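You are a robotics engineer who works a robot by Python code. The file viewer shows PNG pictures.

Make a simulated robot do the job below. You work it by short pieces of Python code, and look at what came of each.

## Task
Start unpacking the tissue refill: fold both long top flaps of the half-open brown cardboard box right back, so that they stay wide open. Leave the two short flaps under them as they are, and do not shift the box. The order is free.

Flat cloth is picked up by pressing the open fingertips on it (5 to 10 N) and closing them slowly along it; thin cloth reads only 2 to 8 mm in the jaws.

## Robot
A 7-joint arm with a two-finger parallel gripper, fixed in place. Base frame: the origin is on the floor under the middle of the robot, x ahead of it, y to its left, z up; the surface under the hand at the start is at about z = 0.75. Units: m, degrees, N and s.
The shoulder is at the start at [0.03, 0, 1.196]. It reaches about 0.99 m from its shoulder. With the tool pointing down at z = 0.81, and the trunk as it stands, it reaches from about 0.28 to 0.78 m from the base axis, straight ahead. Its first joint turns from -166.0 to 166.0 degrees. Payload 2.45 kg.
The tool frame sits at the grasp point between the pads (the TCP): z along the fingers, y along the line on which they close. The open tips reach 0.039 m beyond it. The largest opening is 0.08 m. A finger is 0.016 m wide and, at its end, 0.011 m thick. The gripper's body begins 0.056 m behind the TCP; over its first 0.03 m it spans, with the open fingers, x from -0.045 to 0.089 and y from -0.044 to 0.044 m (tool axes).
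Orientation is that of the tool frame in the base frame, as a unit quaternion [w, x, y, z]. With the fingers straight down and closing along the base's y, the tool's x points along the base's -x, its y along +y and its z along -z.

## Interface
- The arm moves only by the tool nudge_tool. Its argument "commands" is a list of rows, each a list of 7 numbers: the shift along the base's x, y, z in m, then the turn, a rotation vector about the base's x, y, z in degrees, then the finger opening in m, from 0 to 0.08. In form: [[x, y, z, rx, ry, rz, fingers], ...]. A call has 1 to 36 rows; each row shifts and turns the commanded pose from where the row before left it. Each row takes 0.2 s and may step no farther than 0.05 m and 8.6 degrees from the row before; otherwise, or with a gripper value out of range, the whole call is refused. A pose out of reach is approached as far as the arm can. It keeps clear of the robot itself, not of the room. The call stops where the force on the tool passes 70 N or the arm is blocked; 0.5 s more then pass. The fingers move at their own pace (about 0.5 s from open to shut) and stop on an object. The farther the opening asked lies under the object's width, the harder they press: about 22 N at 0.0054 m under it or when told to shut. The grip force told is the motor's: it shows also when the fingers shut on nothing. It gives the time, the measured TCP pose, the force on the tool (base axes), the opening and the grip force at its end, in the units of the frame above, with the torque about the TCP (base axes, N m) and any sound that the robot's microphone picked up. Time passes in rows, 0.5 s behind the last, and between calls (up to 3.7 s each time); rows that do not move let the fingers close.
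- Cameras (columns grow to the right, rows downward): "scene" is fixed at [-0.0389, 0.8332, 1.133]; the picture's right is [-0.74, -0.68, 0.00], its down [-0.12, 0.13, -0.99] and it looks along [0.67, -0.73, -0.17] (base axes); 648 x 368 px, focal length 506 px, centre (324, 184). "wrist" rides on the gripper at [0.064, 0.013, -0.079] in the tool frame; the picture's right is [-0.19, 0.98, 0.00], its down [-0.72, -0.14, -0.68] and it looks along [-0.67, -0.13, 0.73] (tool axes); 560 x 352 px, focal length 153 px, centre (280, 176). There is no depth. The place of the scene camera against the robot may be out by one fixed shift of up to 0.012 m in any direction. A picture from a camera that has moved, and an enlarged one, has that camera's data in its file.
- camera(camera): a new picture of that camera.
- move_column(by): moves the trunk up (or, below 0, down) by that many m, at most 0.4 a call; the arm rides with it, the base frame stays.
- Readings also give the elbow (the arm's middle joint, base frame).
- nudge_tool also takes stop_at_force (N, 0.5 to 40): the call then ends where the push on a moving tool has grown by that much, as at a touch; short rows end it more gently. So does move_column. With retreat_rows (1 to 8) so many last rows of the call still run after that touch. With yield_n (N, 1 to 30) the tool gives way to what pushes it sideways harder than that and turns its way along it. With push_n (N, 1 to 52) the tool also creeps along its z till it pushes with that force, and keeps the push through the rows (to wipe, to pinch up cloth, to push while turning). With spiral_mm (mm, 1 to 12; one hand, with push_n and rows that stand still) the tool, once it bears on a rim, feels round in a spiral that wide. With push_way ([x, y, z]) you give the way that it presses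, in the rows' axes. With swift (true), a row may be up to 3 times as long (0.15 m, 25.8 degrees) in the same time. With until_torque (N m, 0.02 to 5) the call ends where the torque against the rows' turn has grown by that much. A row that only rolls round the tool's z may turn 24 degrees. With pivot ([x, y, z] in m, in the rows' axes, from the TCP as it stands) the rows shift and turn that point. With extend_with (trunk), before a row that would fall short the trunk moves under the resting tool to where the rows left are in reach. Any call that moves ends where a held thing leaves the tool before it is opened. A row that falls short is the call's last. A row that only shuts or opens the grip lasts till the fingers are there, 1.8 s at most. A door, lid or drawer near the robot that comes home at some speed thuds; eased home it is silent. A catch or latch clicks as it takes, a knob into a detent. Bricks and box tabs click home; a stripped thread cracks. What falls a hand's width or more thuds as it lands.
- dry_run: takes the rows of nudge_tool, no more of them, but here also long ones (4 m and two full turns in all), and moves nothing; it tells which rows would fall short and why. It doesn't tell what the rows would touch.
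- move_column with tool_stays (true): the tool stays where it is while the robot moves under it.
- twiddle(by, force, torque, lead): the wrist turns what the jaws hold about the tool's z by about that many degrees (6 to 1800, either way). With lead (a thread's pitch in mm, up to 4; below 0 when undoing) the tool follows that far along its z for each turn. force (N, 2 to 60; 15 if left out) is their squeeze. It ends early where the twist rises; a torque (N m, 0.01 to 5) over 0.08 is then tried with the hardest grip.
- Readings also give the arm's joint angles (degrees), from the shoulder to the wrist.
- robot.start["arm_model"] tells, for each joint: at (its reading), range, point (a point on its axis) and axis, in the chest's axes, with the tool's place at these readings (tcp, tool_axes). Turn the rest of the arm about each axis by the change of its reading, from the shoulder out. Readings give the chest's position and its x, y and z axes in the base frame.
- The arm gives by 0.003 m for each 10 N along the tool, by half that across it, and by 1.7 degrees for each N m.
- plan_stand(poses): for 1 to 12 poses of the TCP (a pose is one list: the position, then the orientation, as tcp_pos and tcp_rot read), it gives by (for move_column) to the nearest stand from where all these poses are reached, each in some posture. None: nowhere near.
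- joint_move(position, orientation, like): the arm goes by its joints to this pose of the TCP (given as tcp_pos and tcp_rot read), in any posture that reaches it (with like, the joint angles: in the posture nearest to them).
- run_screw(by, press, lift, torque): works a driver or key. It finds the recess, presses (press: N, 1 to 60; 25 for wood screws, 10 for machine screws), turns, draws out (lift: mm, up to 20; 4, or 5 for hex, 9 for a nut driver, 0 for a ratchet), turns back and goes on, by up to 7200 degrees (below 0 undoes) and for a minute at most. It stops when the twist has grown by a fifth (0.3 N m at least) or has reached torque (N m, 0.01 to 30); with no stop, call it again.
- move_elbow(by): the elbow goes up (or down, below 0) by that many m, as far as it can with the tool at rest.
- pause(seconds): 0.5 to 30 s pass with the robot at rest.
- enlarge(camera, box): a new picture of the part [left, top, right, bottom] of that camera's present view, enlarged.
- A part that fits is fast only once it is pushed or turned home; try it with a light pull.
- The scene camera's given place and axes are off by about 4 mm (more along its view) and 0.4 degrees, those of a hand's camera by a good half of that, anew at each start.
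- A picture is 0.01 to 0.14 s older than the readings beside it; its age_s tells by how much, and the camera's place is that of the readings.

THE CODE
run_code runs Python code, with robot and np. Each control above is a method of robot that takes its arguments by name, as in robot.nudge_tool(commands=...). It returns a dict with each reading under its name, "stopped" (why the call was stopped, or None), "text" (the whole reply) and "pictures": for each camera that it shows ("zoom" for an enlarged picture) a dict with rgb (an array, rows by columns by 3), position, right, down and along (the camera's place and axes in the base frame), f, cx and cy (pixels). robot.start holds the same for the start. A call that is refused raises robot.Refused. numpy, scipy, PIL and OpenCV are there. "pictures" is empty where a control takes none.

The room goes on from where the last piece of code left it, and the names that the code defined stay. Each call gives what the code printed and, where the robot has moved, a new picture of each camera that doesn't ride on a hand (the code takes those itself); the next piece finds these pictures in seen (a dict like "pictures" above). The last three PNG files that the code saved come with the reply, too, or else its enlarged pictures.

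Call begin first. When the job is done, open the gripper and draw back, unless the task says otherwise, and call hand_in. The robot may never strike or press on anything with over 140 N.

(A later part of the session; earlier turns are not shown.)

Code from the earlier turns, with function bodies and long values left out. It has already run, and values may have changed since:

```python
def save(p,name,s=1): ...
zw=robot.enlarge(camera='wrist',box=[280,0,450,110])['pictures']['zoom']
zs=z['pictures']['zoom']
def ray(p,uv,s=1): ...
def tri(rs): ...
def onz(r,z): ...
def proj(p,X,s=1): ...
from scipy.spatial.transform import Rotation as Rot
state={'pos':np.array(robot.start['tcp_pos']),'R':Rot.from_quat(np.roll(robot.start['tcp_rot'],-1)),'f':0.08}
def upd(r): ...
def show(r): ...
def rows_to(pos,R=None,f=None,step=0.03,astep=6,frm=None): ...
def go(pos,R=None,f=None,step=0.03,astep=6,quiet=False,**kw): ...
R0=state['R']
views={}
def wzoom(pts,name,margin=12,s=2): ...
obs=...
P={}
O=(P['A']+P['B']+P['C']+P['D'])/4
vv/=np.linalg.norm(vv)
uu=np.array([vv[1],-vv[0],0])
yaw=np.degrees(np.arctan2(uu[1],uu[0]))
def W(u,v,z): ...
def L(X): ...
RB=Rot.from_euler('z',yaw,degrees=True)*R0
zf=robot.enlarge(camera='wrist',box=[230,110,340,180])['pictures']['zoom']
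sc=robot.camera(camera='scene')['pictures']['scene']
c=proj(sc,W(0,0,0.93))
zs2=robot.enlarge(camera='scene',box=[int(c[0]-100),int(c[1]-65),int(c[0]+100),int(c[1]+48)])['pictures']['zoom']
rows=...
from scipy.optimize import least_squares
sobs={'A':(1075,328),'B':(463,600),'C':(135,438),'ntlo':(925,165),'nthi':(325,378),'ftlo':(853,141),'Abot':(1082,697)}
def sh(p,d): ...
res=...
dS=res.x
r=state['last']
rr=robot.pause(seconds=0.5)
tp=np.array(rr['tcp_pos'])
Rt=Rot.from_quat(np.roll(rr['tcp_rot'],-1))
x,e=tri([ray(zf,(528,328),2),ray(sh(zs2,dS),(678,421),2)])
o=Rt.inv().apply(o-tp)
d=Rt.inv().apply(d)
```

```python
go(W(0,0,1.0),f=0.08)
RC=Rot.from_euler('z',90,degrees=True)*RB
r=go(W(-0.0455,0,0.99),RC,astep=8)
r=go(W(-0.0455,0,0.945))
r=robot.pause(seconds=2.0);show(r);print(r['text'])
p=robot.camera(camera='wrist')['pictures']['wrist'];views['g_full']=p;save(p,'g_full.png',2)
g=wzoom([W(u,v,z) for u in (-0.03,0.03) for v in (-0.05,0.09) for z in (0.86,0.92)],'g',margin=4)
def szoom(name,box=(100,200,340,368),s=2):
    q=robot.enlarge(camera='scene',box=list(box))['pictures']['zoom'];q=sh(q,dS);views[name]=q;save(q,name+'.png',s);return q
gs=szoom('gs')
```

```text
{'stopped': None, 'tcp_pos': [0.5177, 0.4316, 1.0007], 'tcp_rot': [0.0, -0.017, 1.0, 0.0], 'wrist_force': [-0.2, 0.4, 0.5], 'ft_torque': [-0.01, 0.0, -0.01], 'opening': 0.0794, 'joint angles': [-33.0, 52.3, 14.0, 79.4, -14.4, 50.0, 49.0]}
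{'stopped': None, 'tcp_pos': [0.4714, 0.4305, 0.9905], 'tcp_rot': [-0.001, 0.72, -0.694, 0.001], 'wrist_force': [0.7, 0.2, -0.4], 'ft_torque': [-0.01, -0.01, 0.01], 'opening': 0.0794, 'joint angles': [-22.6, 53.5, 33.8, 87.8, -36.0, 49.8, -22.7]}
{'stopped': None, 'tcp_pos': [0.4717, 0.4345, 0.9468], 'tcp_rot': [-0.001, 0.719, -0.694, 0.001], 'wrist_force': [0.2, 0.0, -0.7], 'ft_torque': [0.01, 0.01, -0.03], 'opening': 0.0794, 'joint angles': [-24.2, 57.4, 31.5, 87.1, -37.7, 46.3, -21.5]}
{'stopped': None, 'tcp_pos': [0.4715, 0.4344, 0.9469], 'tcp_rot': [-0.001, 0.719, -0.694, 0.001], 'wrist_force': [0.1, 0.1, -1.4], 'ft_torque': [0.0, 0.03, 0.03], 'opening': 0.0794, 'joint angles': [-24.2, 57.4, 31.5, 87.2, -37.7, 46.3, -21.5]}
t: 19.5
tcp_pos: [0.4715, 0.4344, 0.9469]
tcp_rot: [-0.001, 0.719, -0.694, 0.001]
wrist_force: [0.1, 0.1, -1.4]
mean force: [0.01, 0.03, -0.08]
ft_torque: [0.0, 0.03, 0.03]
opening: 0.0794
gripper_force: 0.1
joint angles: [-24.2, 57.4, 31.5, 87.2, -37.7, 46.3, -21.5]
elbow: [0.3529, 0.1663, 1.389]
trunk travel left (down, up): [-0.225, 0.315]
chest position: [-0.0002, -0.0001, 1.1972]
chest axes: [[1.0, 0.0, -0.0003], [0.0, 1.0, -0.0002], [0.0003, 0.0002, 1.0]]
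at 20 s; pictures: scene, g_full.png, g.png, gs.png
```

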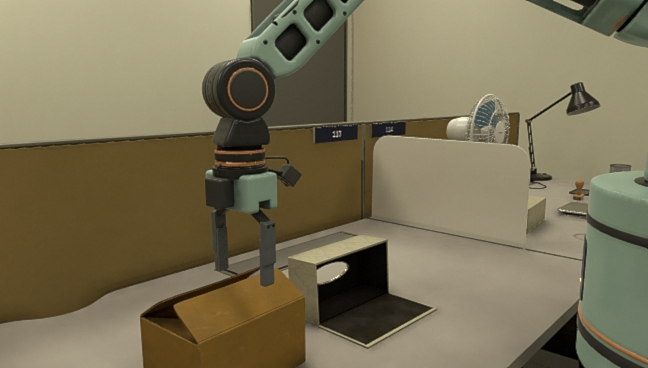

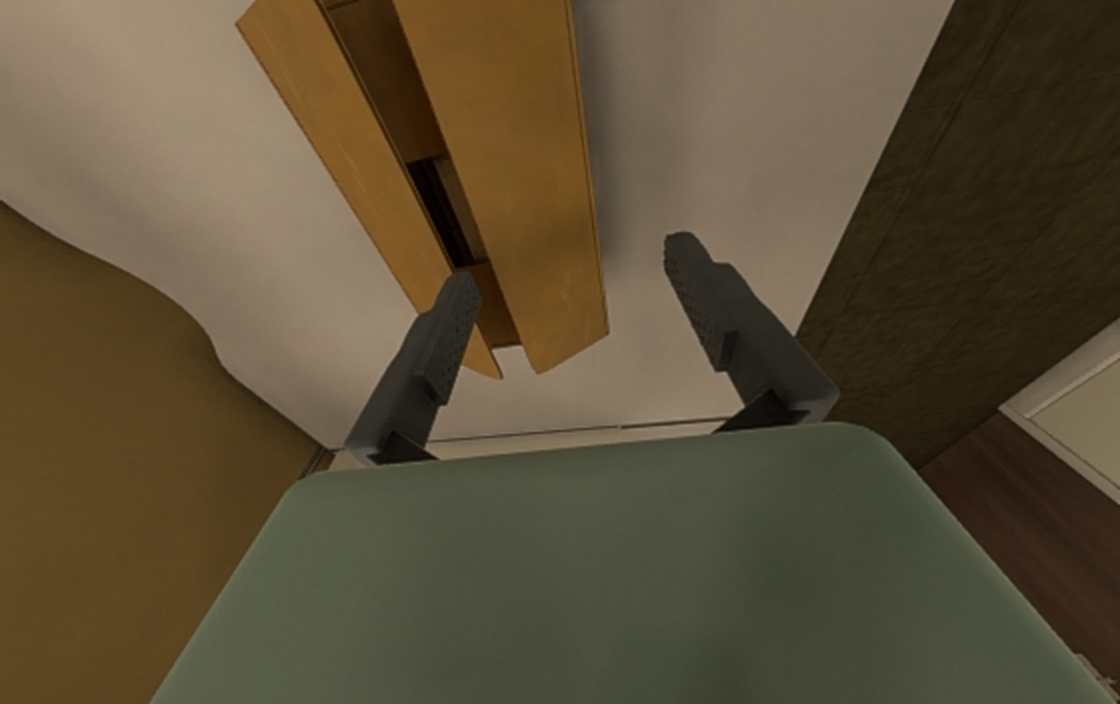

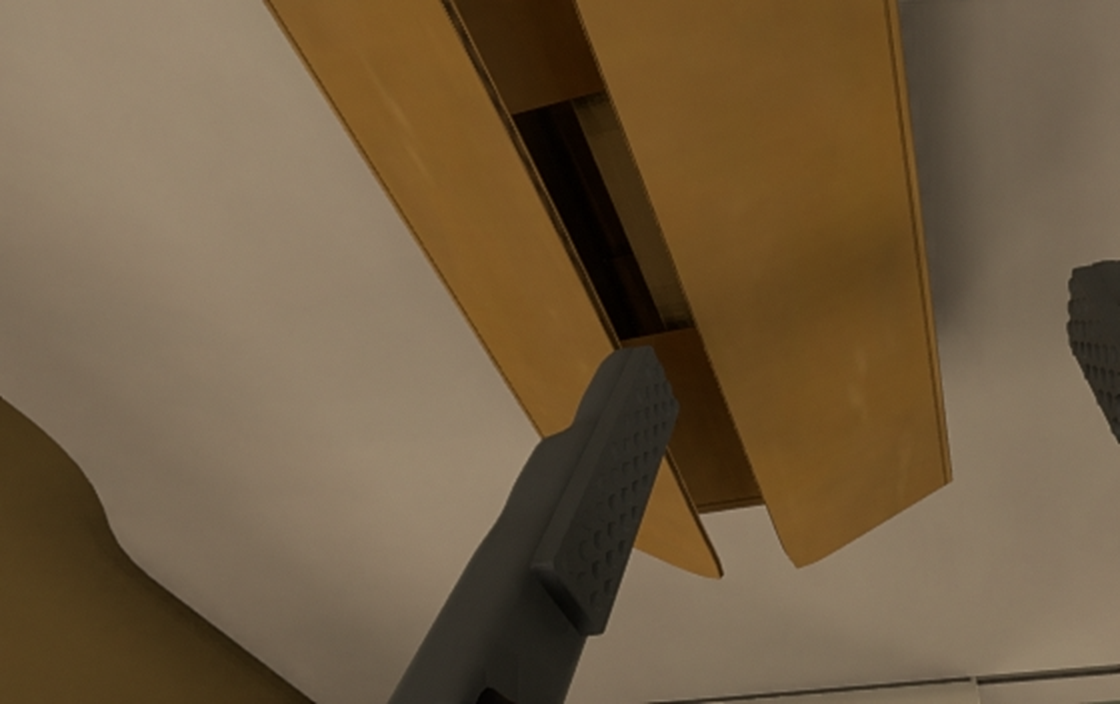

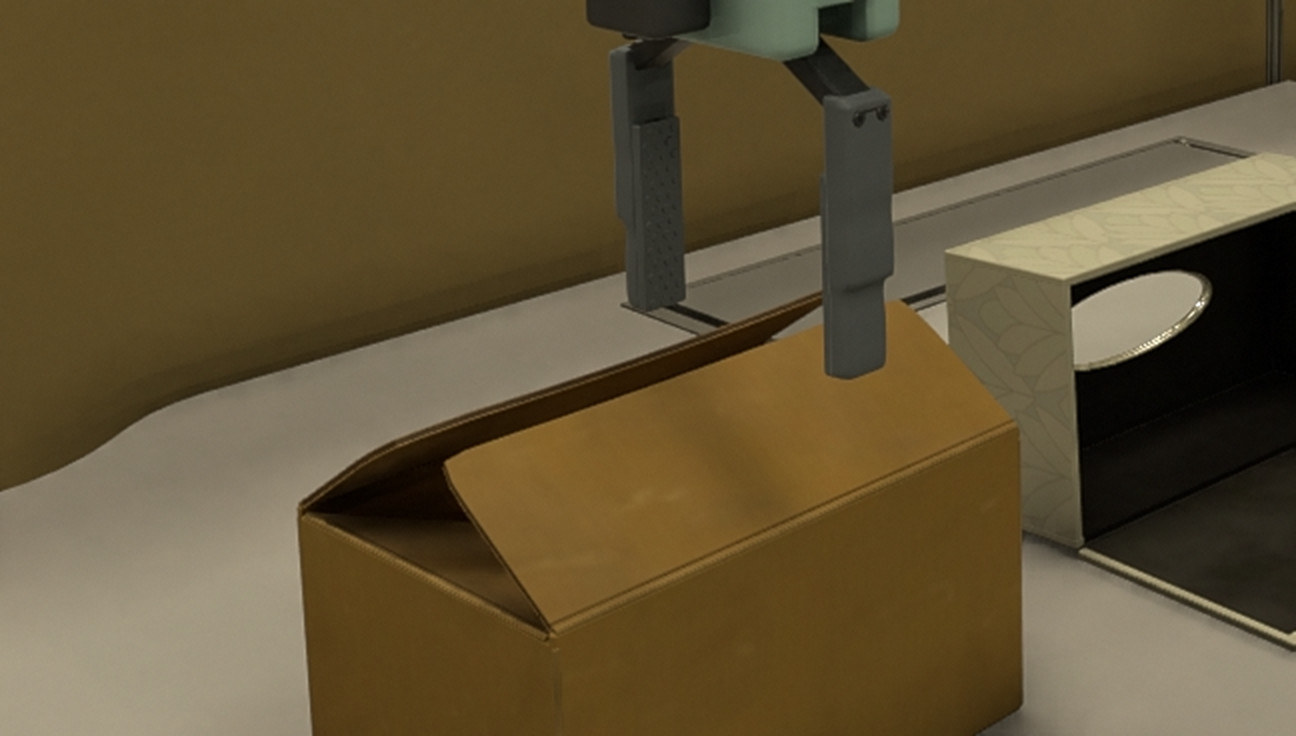

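```python
tp=np.array(r['tcp_pos']);Rt=Rot.from_quat(np.roll(r['tcp_rot'],-1))
print('tcp',L(tp))
for a,b in [((652,348),(686,299)),((678,410),(645,310))]:
    x,e=tri([ray(g,a,2),ray(gs,b,2)]);print(L(x),e,Rt.inv().apply(x-tp))
for uv in [(652,348),(678,410),(612,352),(1072,270),(1068,328)]:
    o,d=ray(g,uv,2);o=Rt.inv().apply(o-tp);d=Rt.inv().apply(d)
    print(uv,o+d*(0.039-o[2])/d[2])
for uv in [(577,0),(650,195),(762,500),(455,0),(545,182),(700,512)]:
    print(uv,[L(onz(ray(g,uv,2),zz)) for zz in (0.882,0.885)])
for k,uv in [('B',(951,482)),('nthi',(799,568)),('fthi',(720,577))]:
    print(k,proj(g,P[k],2),uv)
```

```text
tcp [-0.0461  0.0029  0.9469]
[-0.0063 -0.0041  0.9054] [np.float64(0.00146870793929915), np.float64(0.0014687079392993482)] [ 0.007  -0.0396  0.0416]
[-0.0058  0.0113  0.9055] [np.float64(0.0018452086076696187), np.float64(0.0018452086076696582)] [-0.0084 -0.0401  0.0415]
(652, 348) [ 0.0093 -0.0372  0.039 ]
(678, 410) [-0.0054 -0.0375  0.039 ]
(612, 352) [ 0.01   -0.0454  0.039 ]
(1072, 270) [0.0093 0.0435 0.039 ]
(1068, 328) [-0.0021  0.0432  0.039 ]
(577, 0) [array([-0.0107, -0.059 ,  0.882 ]), array([-0.0117, -0.0591,  0.885 ])]
(650, 195) [array([-0.0107, -0.0269,  0.882 ]), array([-0.0117, -0.0277,  0.885 ])]
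(762, 500) [array([-0.0102,  0.0577,  0.882 ]), array([-0.0112,  0.0552,  0.885 ])]
(455, 0) [array([ 0.01  , -0.0631,  0.882 ]), array([ 0.0085, -0.0631,  0.885 ])]
(545, 182) [array([ 0.0092, -0.0334,  0.882 ]), array([ 0.0078, -0.0339,  0.885 ])]
(700, 512) [array([0.0092, 0.0588, 0.882 ]), array([0.0078, 0.0563, 0.885 ])]
B [947.0179 492.8425] (951, 482)
nthi [798.3061 578.41  ] (799, 568)
fthi [723.6447 585.1756] (720, 577)
at 20 s; pictures: none, as the robot has not moved
```

```python
DU,DV=0.002,-0.003
def T(u,v,z): return W(u+DU,v+DV,z)
def LT(X): return L(X)-np.array([DU,DV,0])
def info(sec=1.5):
    r=robot.pause(seconds=sec)
    print('tcp(box)',LT(r['tcp_pos']),'cmd',LT(state['pos']),'meanF',r.get('mean force'),'open',r['opening'],'rot',r['tcp_rot'])
    return r
go(T(-0.0455,0,0.927),step=0.005,quiet=True)
r=info()
g=wzoom([W(u,v,z) for u in (-0.03,0.03) for v in (-0.03,0.06) for z in (0.87,0.90)],'h',margin=4)
gs=szoom('hs',(160,240,280,310))
```

```text
tcp(box) [-0.0474 -0.0001  0.9278] cmd [-0.0455 -0.      0.927 ] meanF [-0.11, -0.17, -0.11] open 0.0794 rot [-0.001, 0.719, -0.694, 0.001]
at 22 s; pictures: scene, h.png, hs.png
```

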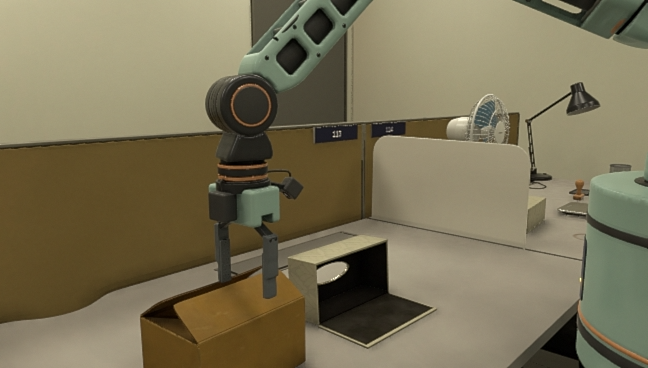

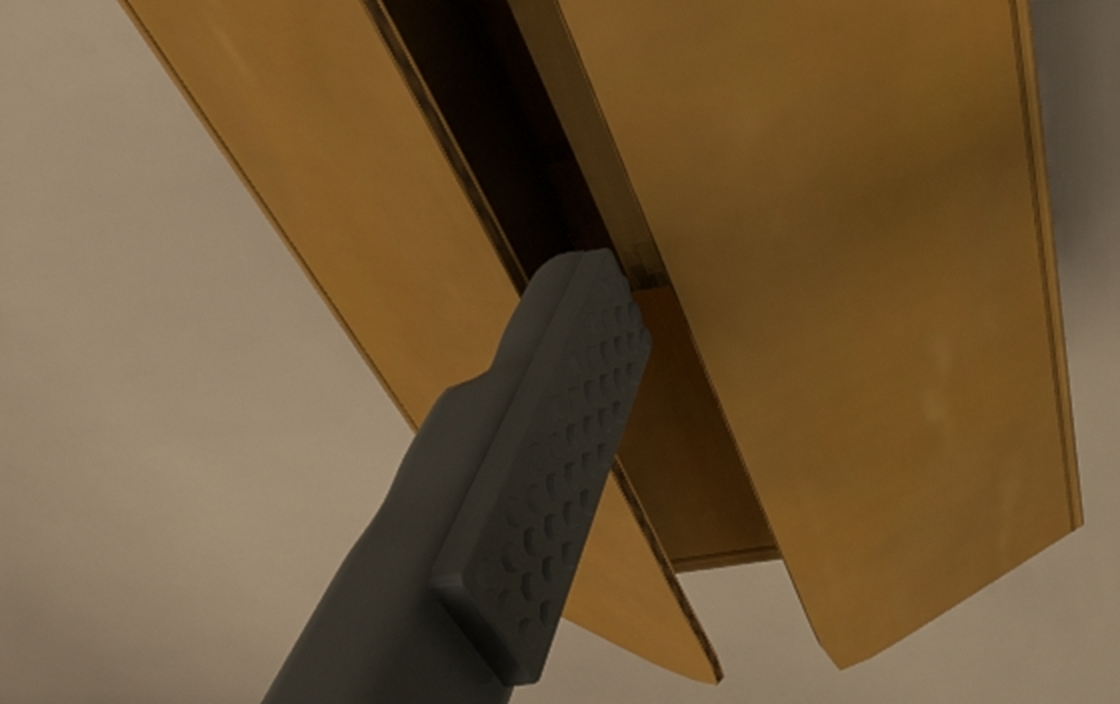

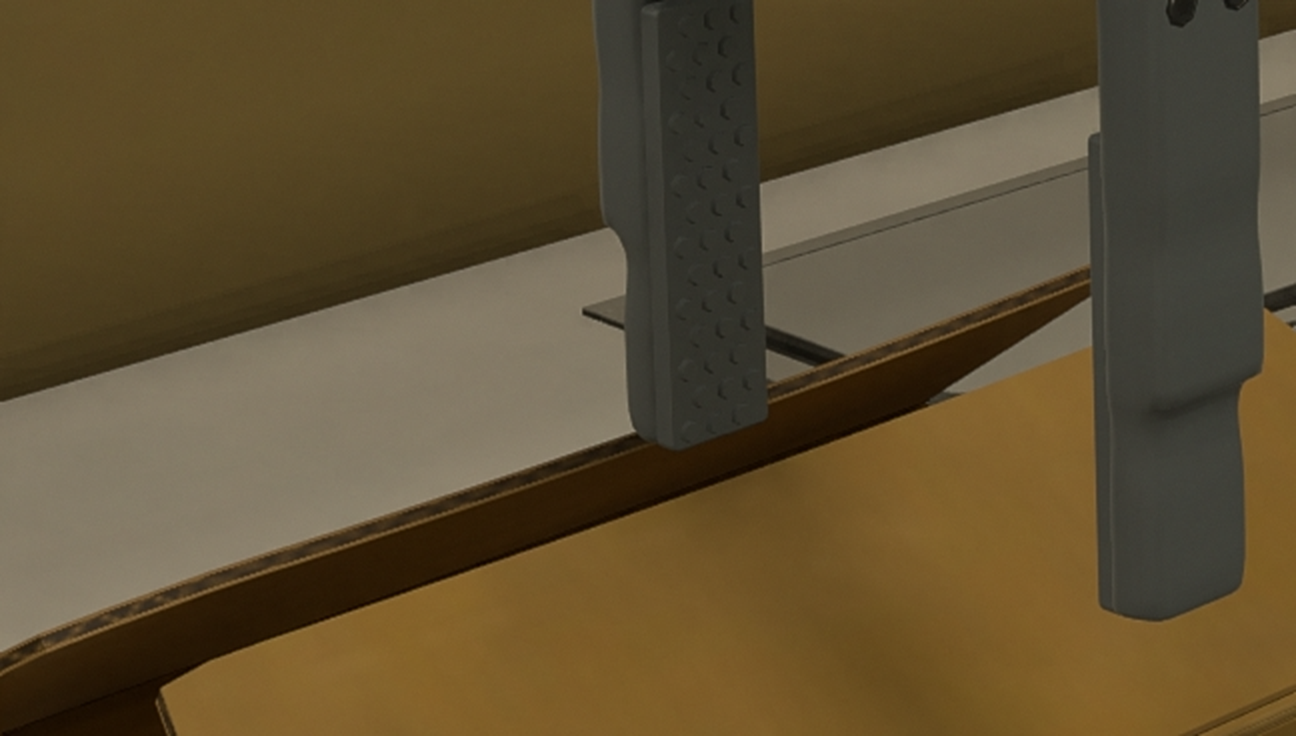

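```python
r=go(T(-0.046,0,0.902),step=0.004,stop_at_force=3,quiet=True);print(r['stopped'])
r=info()
HU,HZ=0.063,0.849
def path(th,side,rc=0.050):
    # side=-1 near flap, +1 far flap; returns u of pad face and z of tip; w measured from hinge toward box centre
    t=np.radians(th);er=np.array([np.cos(t),np.sin(t)]);n=np.array([np.sin(t),-np.cos(t)])
    if th<=90:
        E=0.0635*er+0.0015*n
        d=np.interp(th,[33,60,90],[0.0205,0.017,0.0635-rc])
        w,z=E[0],E[1]-d
    else:
        rr=np.interp(th,[90,120],[rc+0.0055,rc+0.002])
        c=rr*er+0.007*n
        w,z=c[0]-0.0055,c[1]-0.0055
    return side*(HU-w),HZ+z
def tcp_for(th,side,rc=0.050):
    u,z=path(th,side,rc)
    return T(u+side*0.04,0,z+0.039)
def follow(pts,f=None,**kw):
    f=state['f'] if f is None else f
    rows=[];p=state['pos']
    for q in pts:
        rows.append([float(x) for x in (q-p)]+[0,0,0,f]);p=q
    r=robot.nudge_tool(commands=rows,**kw)
    state['pos']=np.array(p) if r['stopped'] is None else np.array(r['tcp_pos'])
    print('stopped',r['stopped'],[l for l in r['text'].split('\n') if 'sound' in l or 'heard' in l])
    return r
for th in (33,45,60,75,90,91,105,120,150,180,210,240): print(th,np.round(path(th,-1),4))
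if r['stopped'] is None and abs(r['mean force'][2])<0.6:
    follow([tcp_for(th,-1) for th in np.arange(33,56,2.0)],stop_at_force=4)
    r=info()
p=robot.camera(camera='wrist')['pictures']['wrist'];views['i_full']=p;save(p,'i_full.png',2)
gs=szoom('is')
```

```text
None
tcp(box) [-0.0484 -0.0002  0.9029] cmd [-0.046 -0.     0.902] meanF [0.01, -0.06, -0.08] open 0.0794 rot [-0.001, 0.719, -0.694, 0.001]
33 [-0.0089  0.8618]
45 [-0.017   0.8739]
60 [-0.03    0.8862]
75 [-0.0451  0.8947]
90 [-0.0615  0.899 ]
91 [-0.0625  0.899 ]
105 [-0.0757  0.8972]
120 [-0.0884  0.892 ]
150 [-0.11    0.8756]
180 [-0.1205  0.8505]
210 [-0.117   0.8236]
240 [-0.1006  0.802 ]
stopped None []
tcp(box) [-0.0657  0.0008  0.9216] cmd [-0.0653 -0.      0.9215] meanF [0.23, -0.06, 0.07] open 0.0794 rot [-0.001, 0.719, -0.694, 0.001]
at 30 s; pictures: scene, i_full.png, is.png
```

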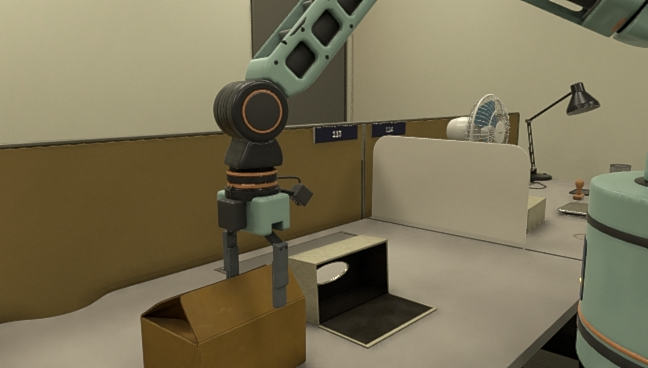

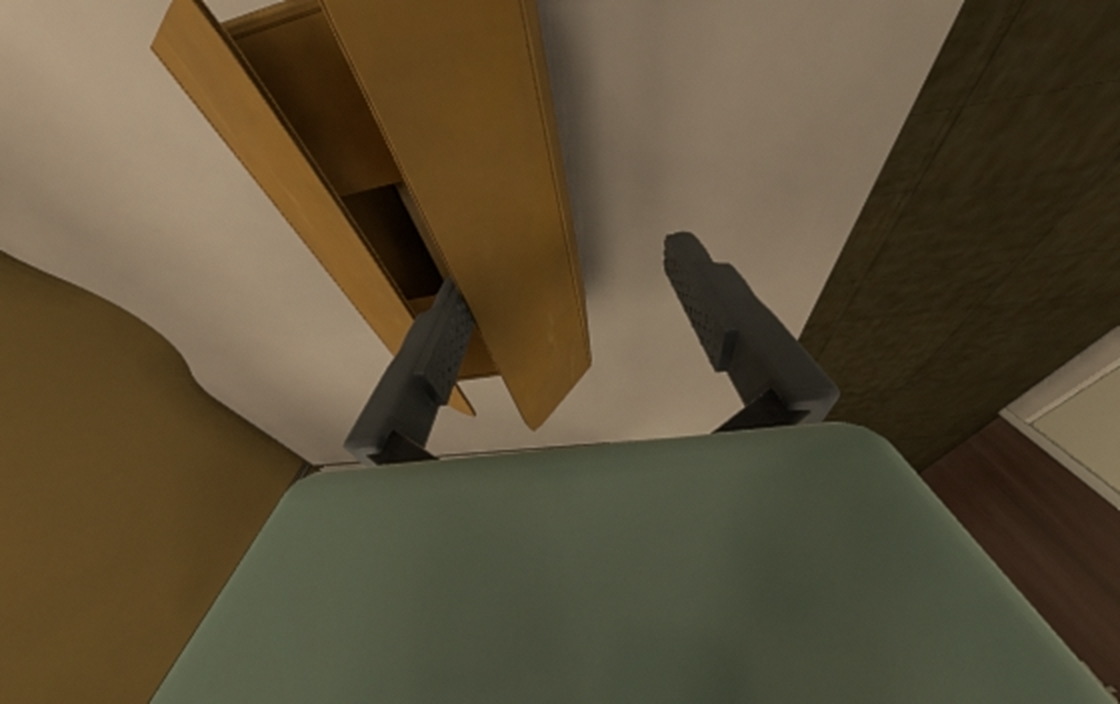

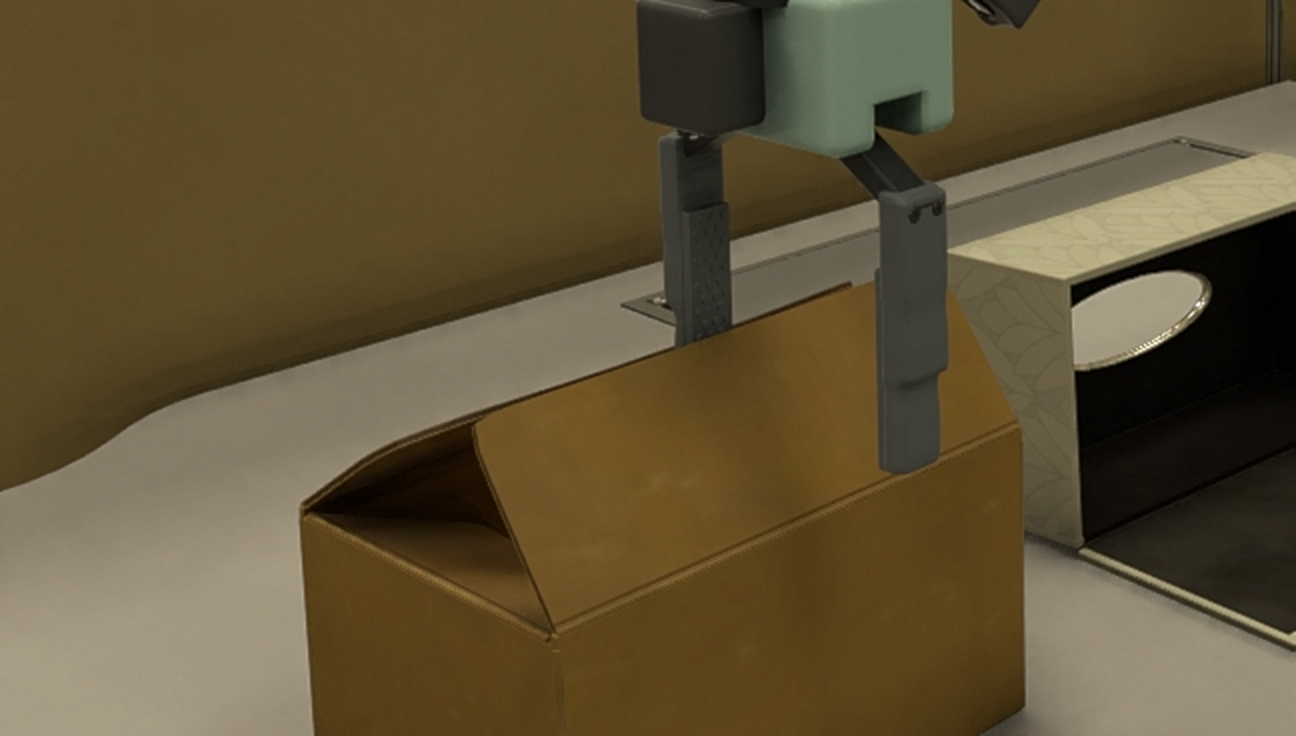

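```python
follow([tcp_for(th,-1) for th in np.arange(57.5,90.1,2.5)],stop_at_force=4)
r=info()
p=robot.camera(camera='wrist')['pictures']['wrist'];views['j_full']=p;save(p,'j_full.png',2)
gs=szoom('js')
```

```text
stopped None []
tcp(box) [-0.1028  0.0006  0.9383] cmd [-0.1015 -0.      0.938 ] meanF [0.04, -0.22, 0.06] open 0.0794 rot [-0.001, 0.719, -0.694, 0.001]
at 35 s; pictures: scene, j_full.png, js.png
```

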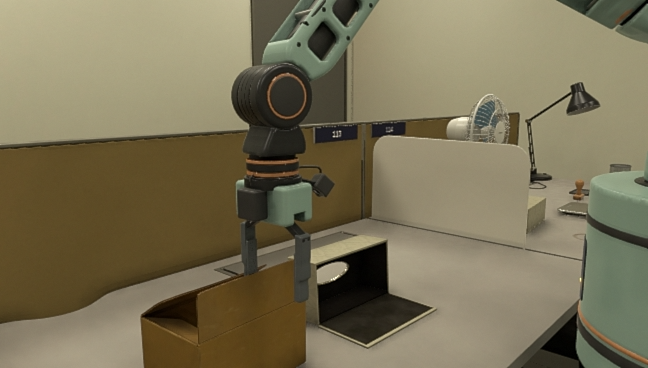

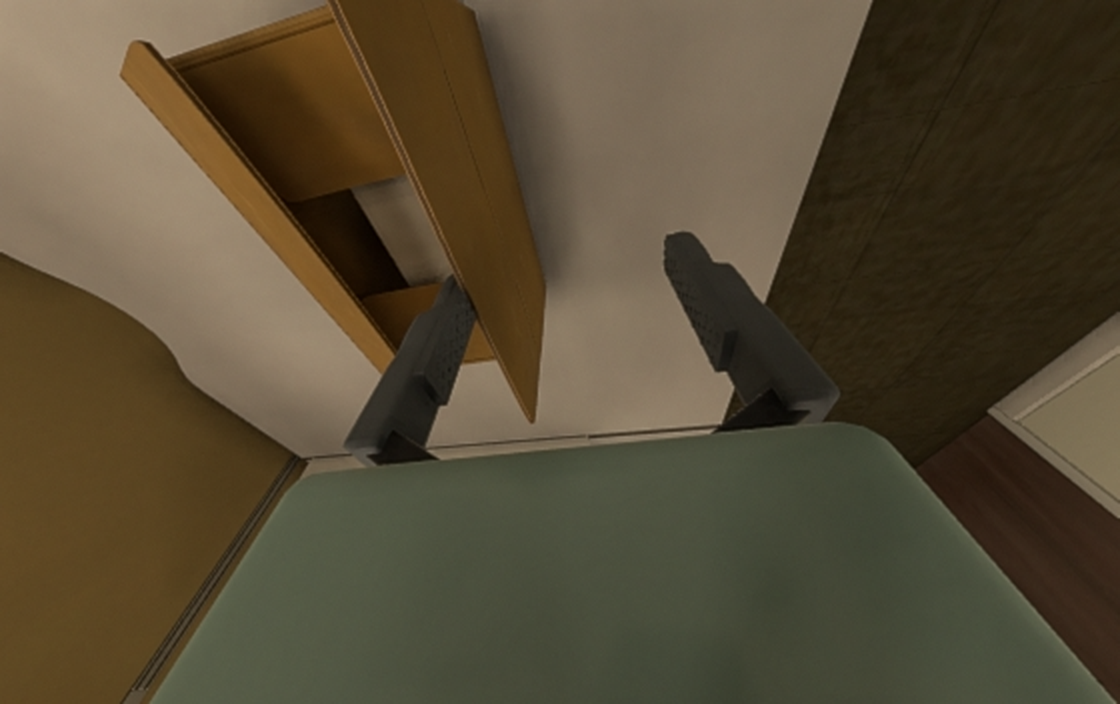

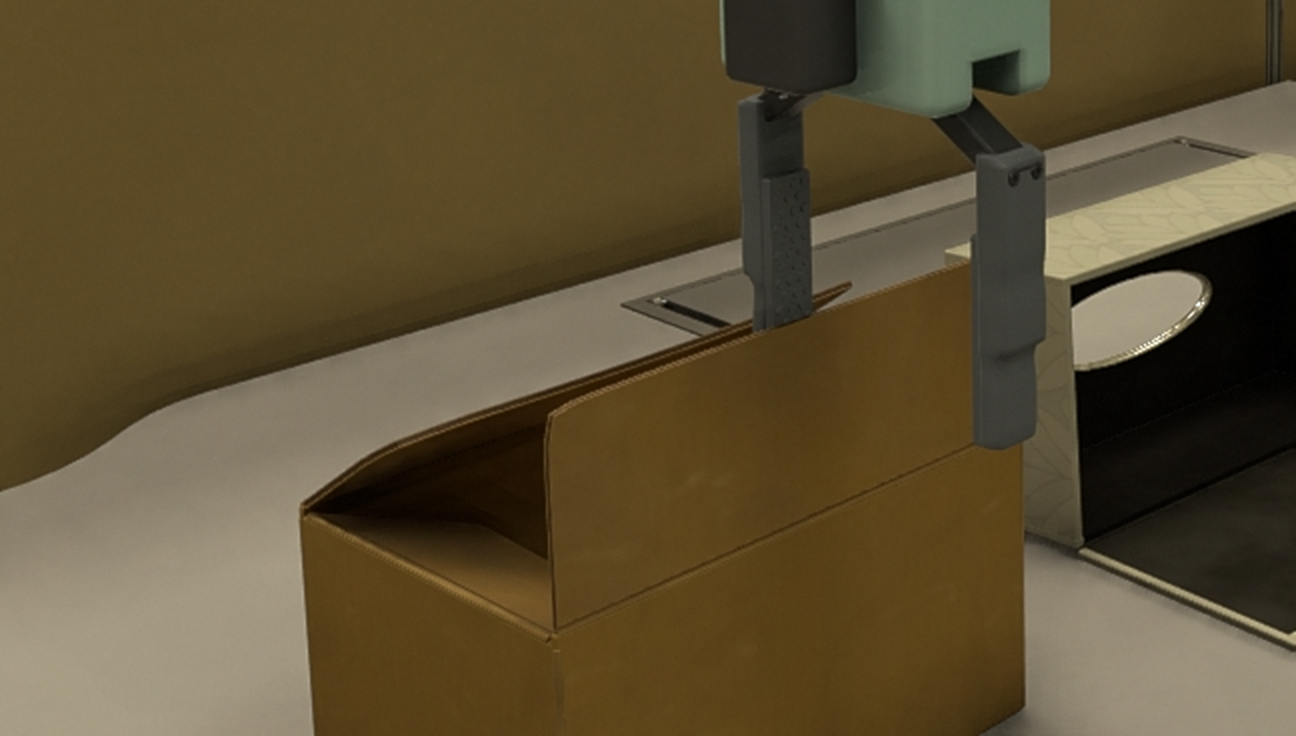

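```python
follow([tcp_for(th,-1,0.049) for th in np.arange(93,135.1,3)],stop_at_force=4)
r=info()
gs=szoom('ks')
if abs(np.array(r['mean force'])).max()<1.0:
    follow([tcp_for(th,-1,0.049) for th in np.arange(138,180.1,3)],stop_at_force=4)
    r=info()
p=robot.camera(camera='wrist')['pictures']['wrist'];views['l_full']=p;save(p,'l_full.png',2)
gs=szoom('ls')
```

```text
stopped None []
tcp(box) [-0.1394  0.0012  0.9247] cmd [-0.1396 -0.      0.9235] meanF [0.13, -0.12, 0.14] open 0.0794 rot [-0.001, 0.719, -0.694, 0.001]
stopped None []
tcp(box) [-0.1598 -0.0008  0.8887] cmd [-0.1595  0.      0.8895] meanF [0.12, 0.02, -0.12] open 0.0794 rot [-0.001, 0.719, -0.694, 0.001]
at 45 s; pictures: scene, ks.png, l_full.png, ls.png
```

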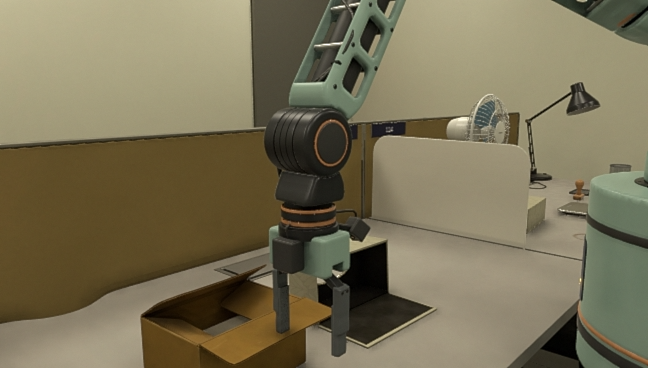

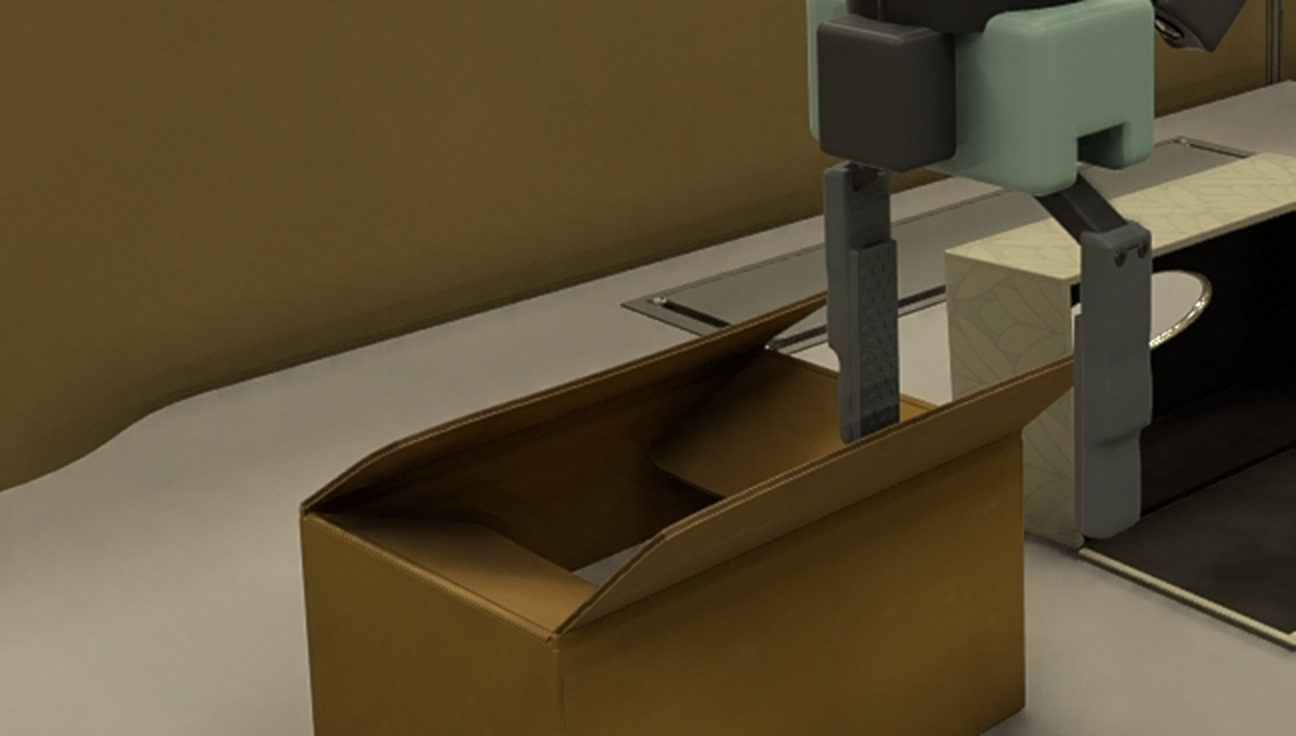

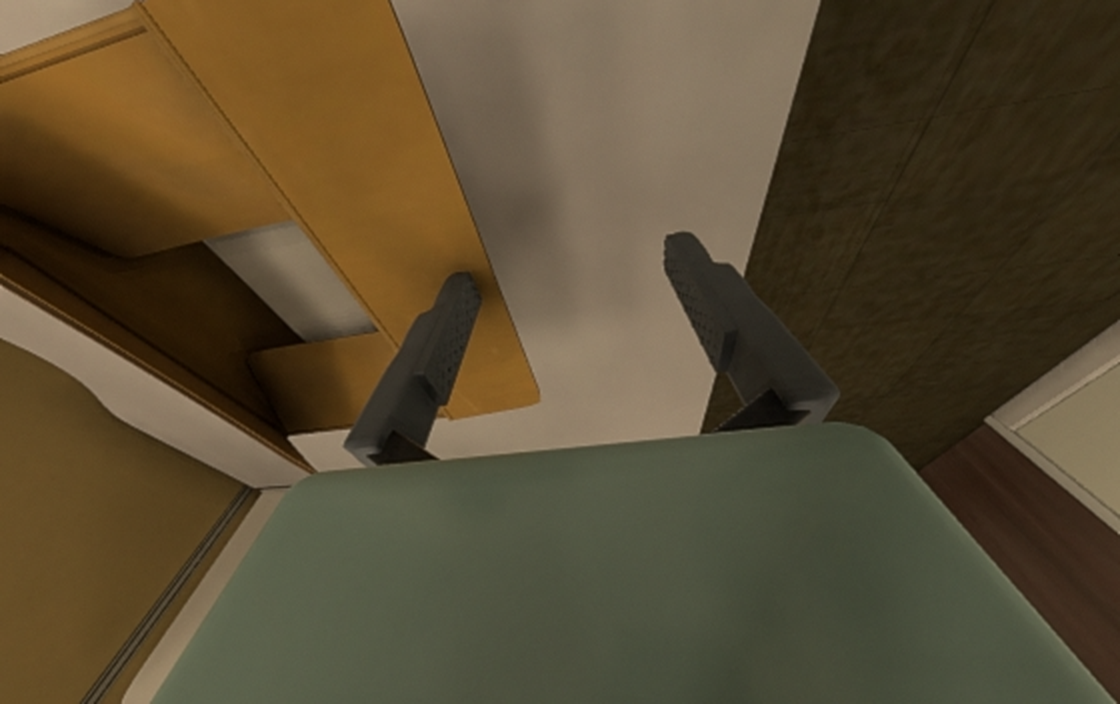

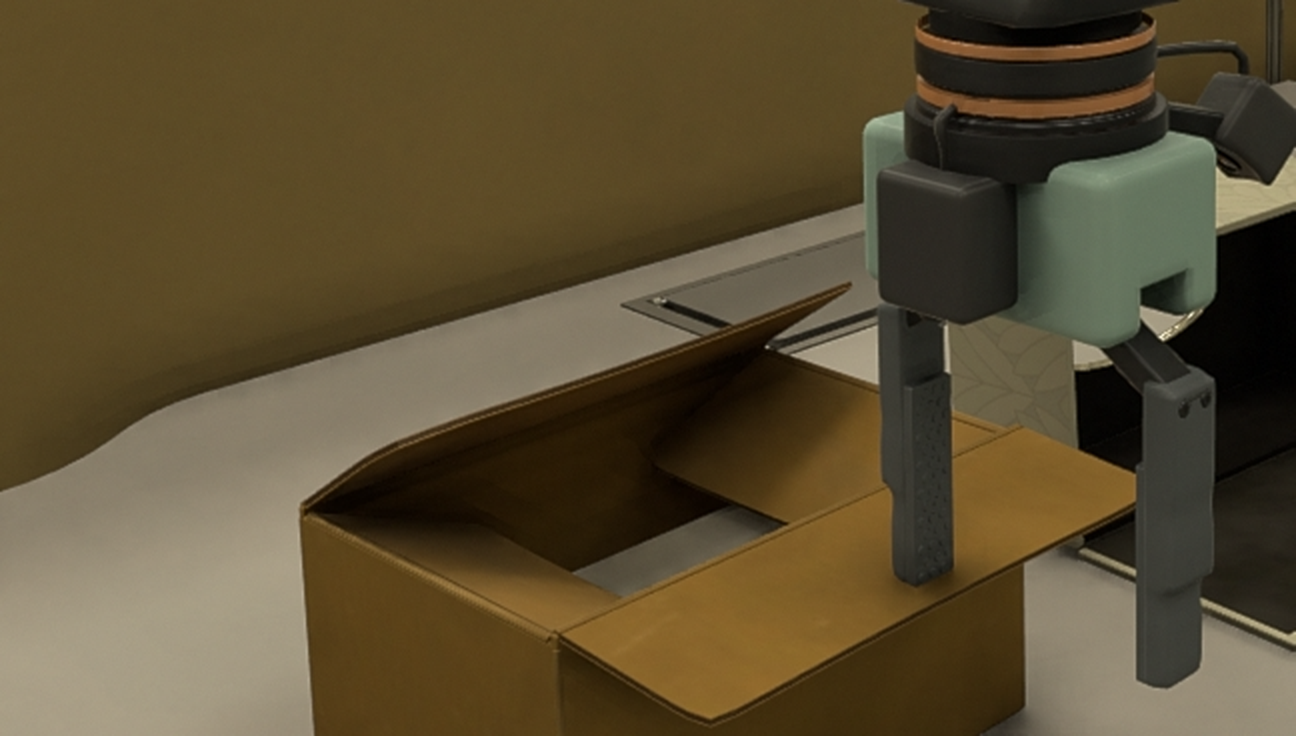

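```python
last=180
for tgt in (192,201,210):
    rr=follow([tcp_for(th,-1,0.049) for th in np.arange(last+3,tgt+.1,3)],stop_at_force=2.5)
    r=info();last=tgt
    if rr['stopped'] or np.linalg.norm(r['mean force'])>0.7: break
gs=szoom('ms')
follow([tcp_for(th,-1,0.049) for th in np.arange(last-5,129,-5)])
r=info(3)
p=robot.camera(camera='wrist')['pictures']['wrist'];views['n_full']=p;save(p,'n_full.png',2)
gs=szoom('ns')
```

```text
stopped stopped in row 3: the force on the tool changed by as much as was asked; the commanded pose now lies on the row's line, as far along as the tool got []
tcp(box) [-0.1591  0.0009  0.8874] cmd [-0.1593  0.0008  0.8874] meanF [-0.5, -0.32, 1.24] open 0.0792 rot [-0.002, 0.719, -0.694, 0.001]
stopped None []
tcp(box) [-0.1367 -0.0019  0.9248] cmd [-0.1374 -0.      0.9251] meanF [-0.06, -0.11, -0.03] open 0.0796 rot [-0.001, 0.719, -0.694, 0.001]
at 53 s; pictures: scene, ms.png, n_full.png, ns.png
```

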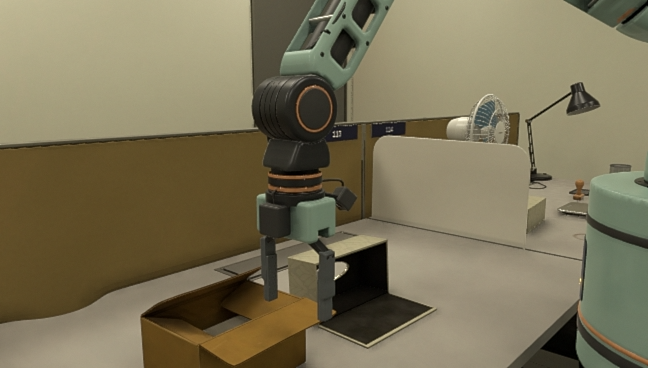

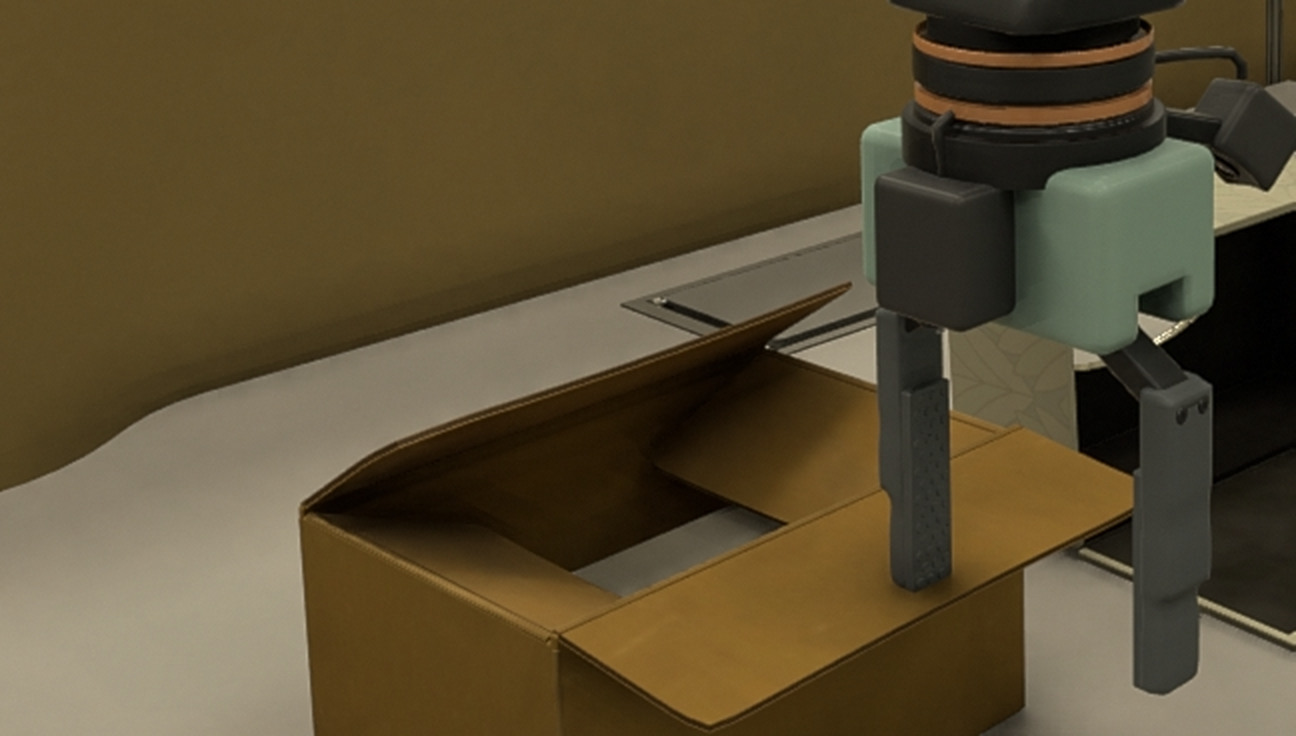

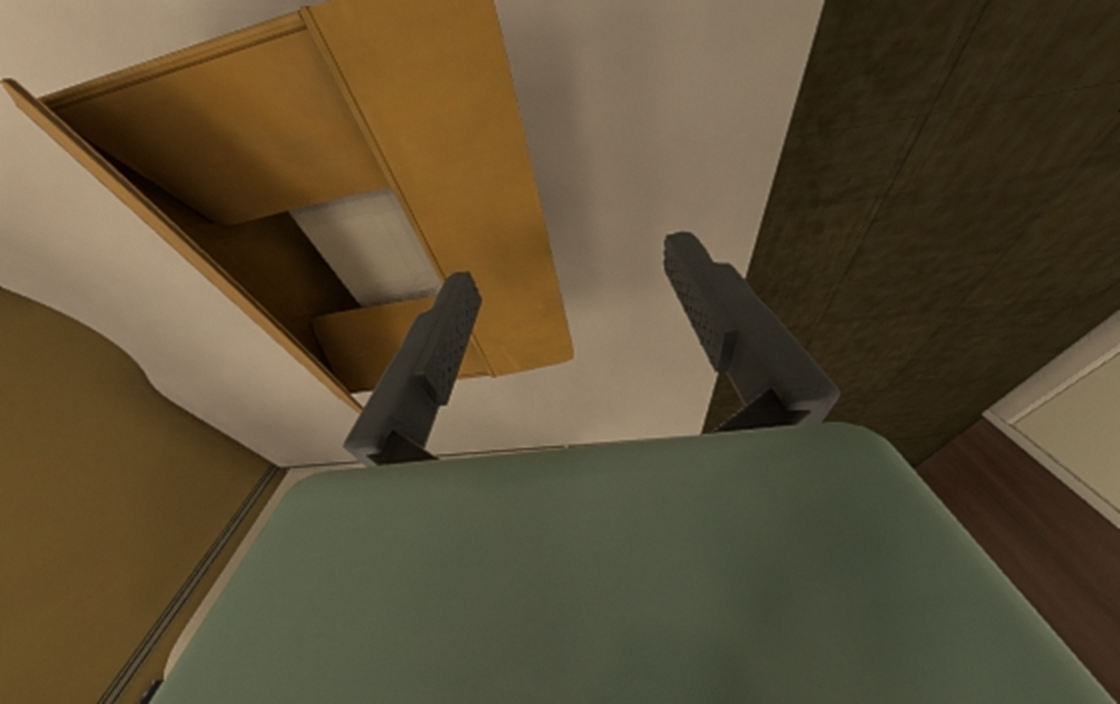

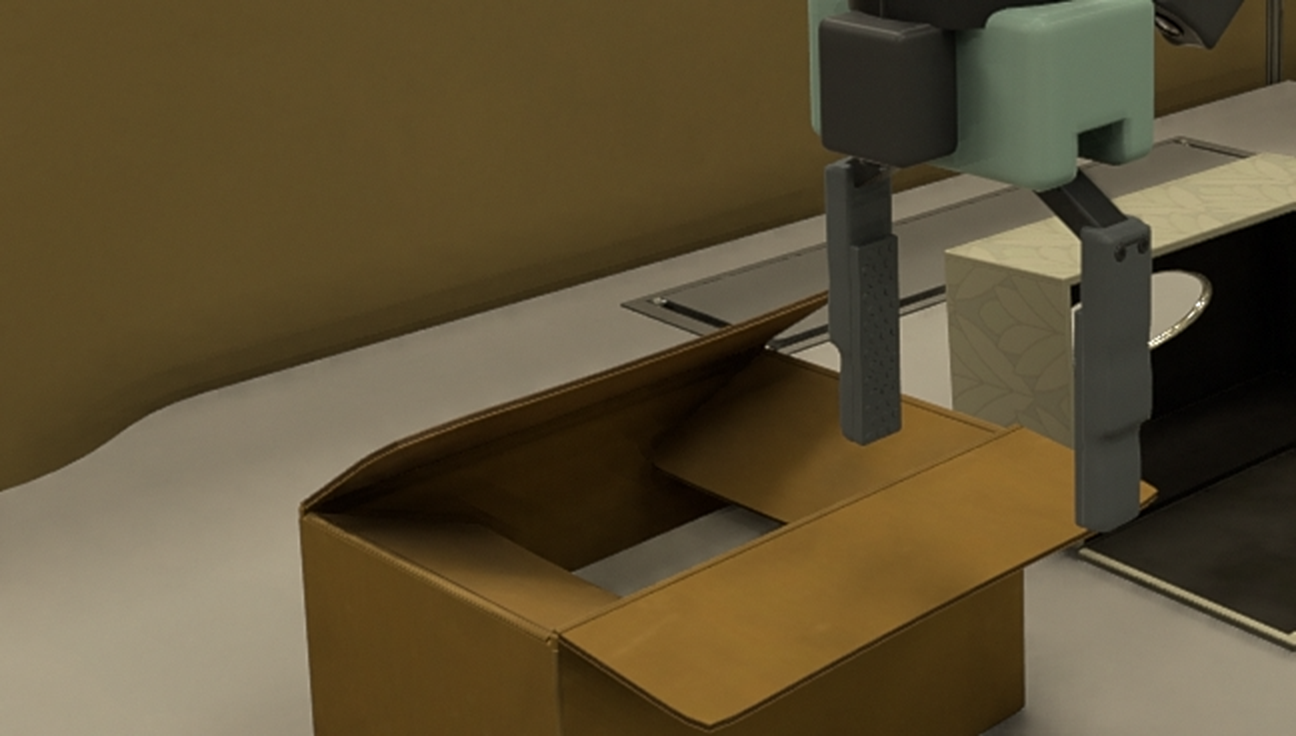

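```python
go(T(-0.137,0,0.96),step=0.015,quiet=True)
go(T(0.038,0,0.96),step=0.02,quiet=True)
go(T(0.038,0,0.93),step=0.008,quiet=True)
r=info()
pts=[T(0.038,0,0.902)]+[tcp_for(th,1,0.049) for th in np.arange(33,184,10)]
rows=[];p=state['pos']
for q in pts: rows.append([float(x) for x in (q-p)]+[0,0,0,0.08]);p=q
print(robot.dry_run(commands=rows)['text'])
print(r['text'])
p=robot.camera(camera='wrist')['pictures']['wrist'];views['o_full']=p;save(p,'o_full.png',2)
gs=szoom('os')
```

```text
tcp(box) [ 0.0353 -0.0009  0.9303] cmd [ 0.038 -0.     0.93 ] meanF [0.11, -0.25, -0.26] open 0.0796 rot [-0.001, 0.719, -0.694, 0.001]
would fall short: row 17 (row 17: the arm is stretched; short by 0.009 m and 0.0 degrees; the last pose is in reach with the trunk moved by -0.05 m; with extend_with the robot looks for a place from which the rows are in reach)
t: 59.1
tcp_pos: [0.5551, 0.4306, 0.9303]
tcp_rot: [-0.001, 0.719, -0.694, 0.001]
wrist_force: [0.7, 0.4, -0.4]
mean force: [0.11, -0.25, -0.26]
ft_torque: [0.0, 0.02, -0.01]
opening: 0.0796
gripper_force: 0.1
joint angles: [-21.8, 65.8, 32.4, 71.1, -37.7, 53.3, -30.9]
elbow: [0.3784, 0.162, 1.3317]
trunk travel left (down, up): [-0.225, 0.315]
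chest position: [-0.0002, 0.0009, 1.1957]
chest axes: [[1.0, 0.0, -0.0003], [0.0, 1.0, -0.0002], [0.0003, 0.0002, 1.0]]
at 59 s; pictures: scene, o_full.png, os.png
```

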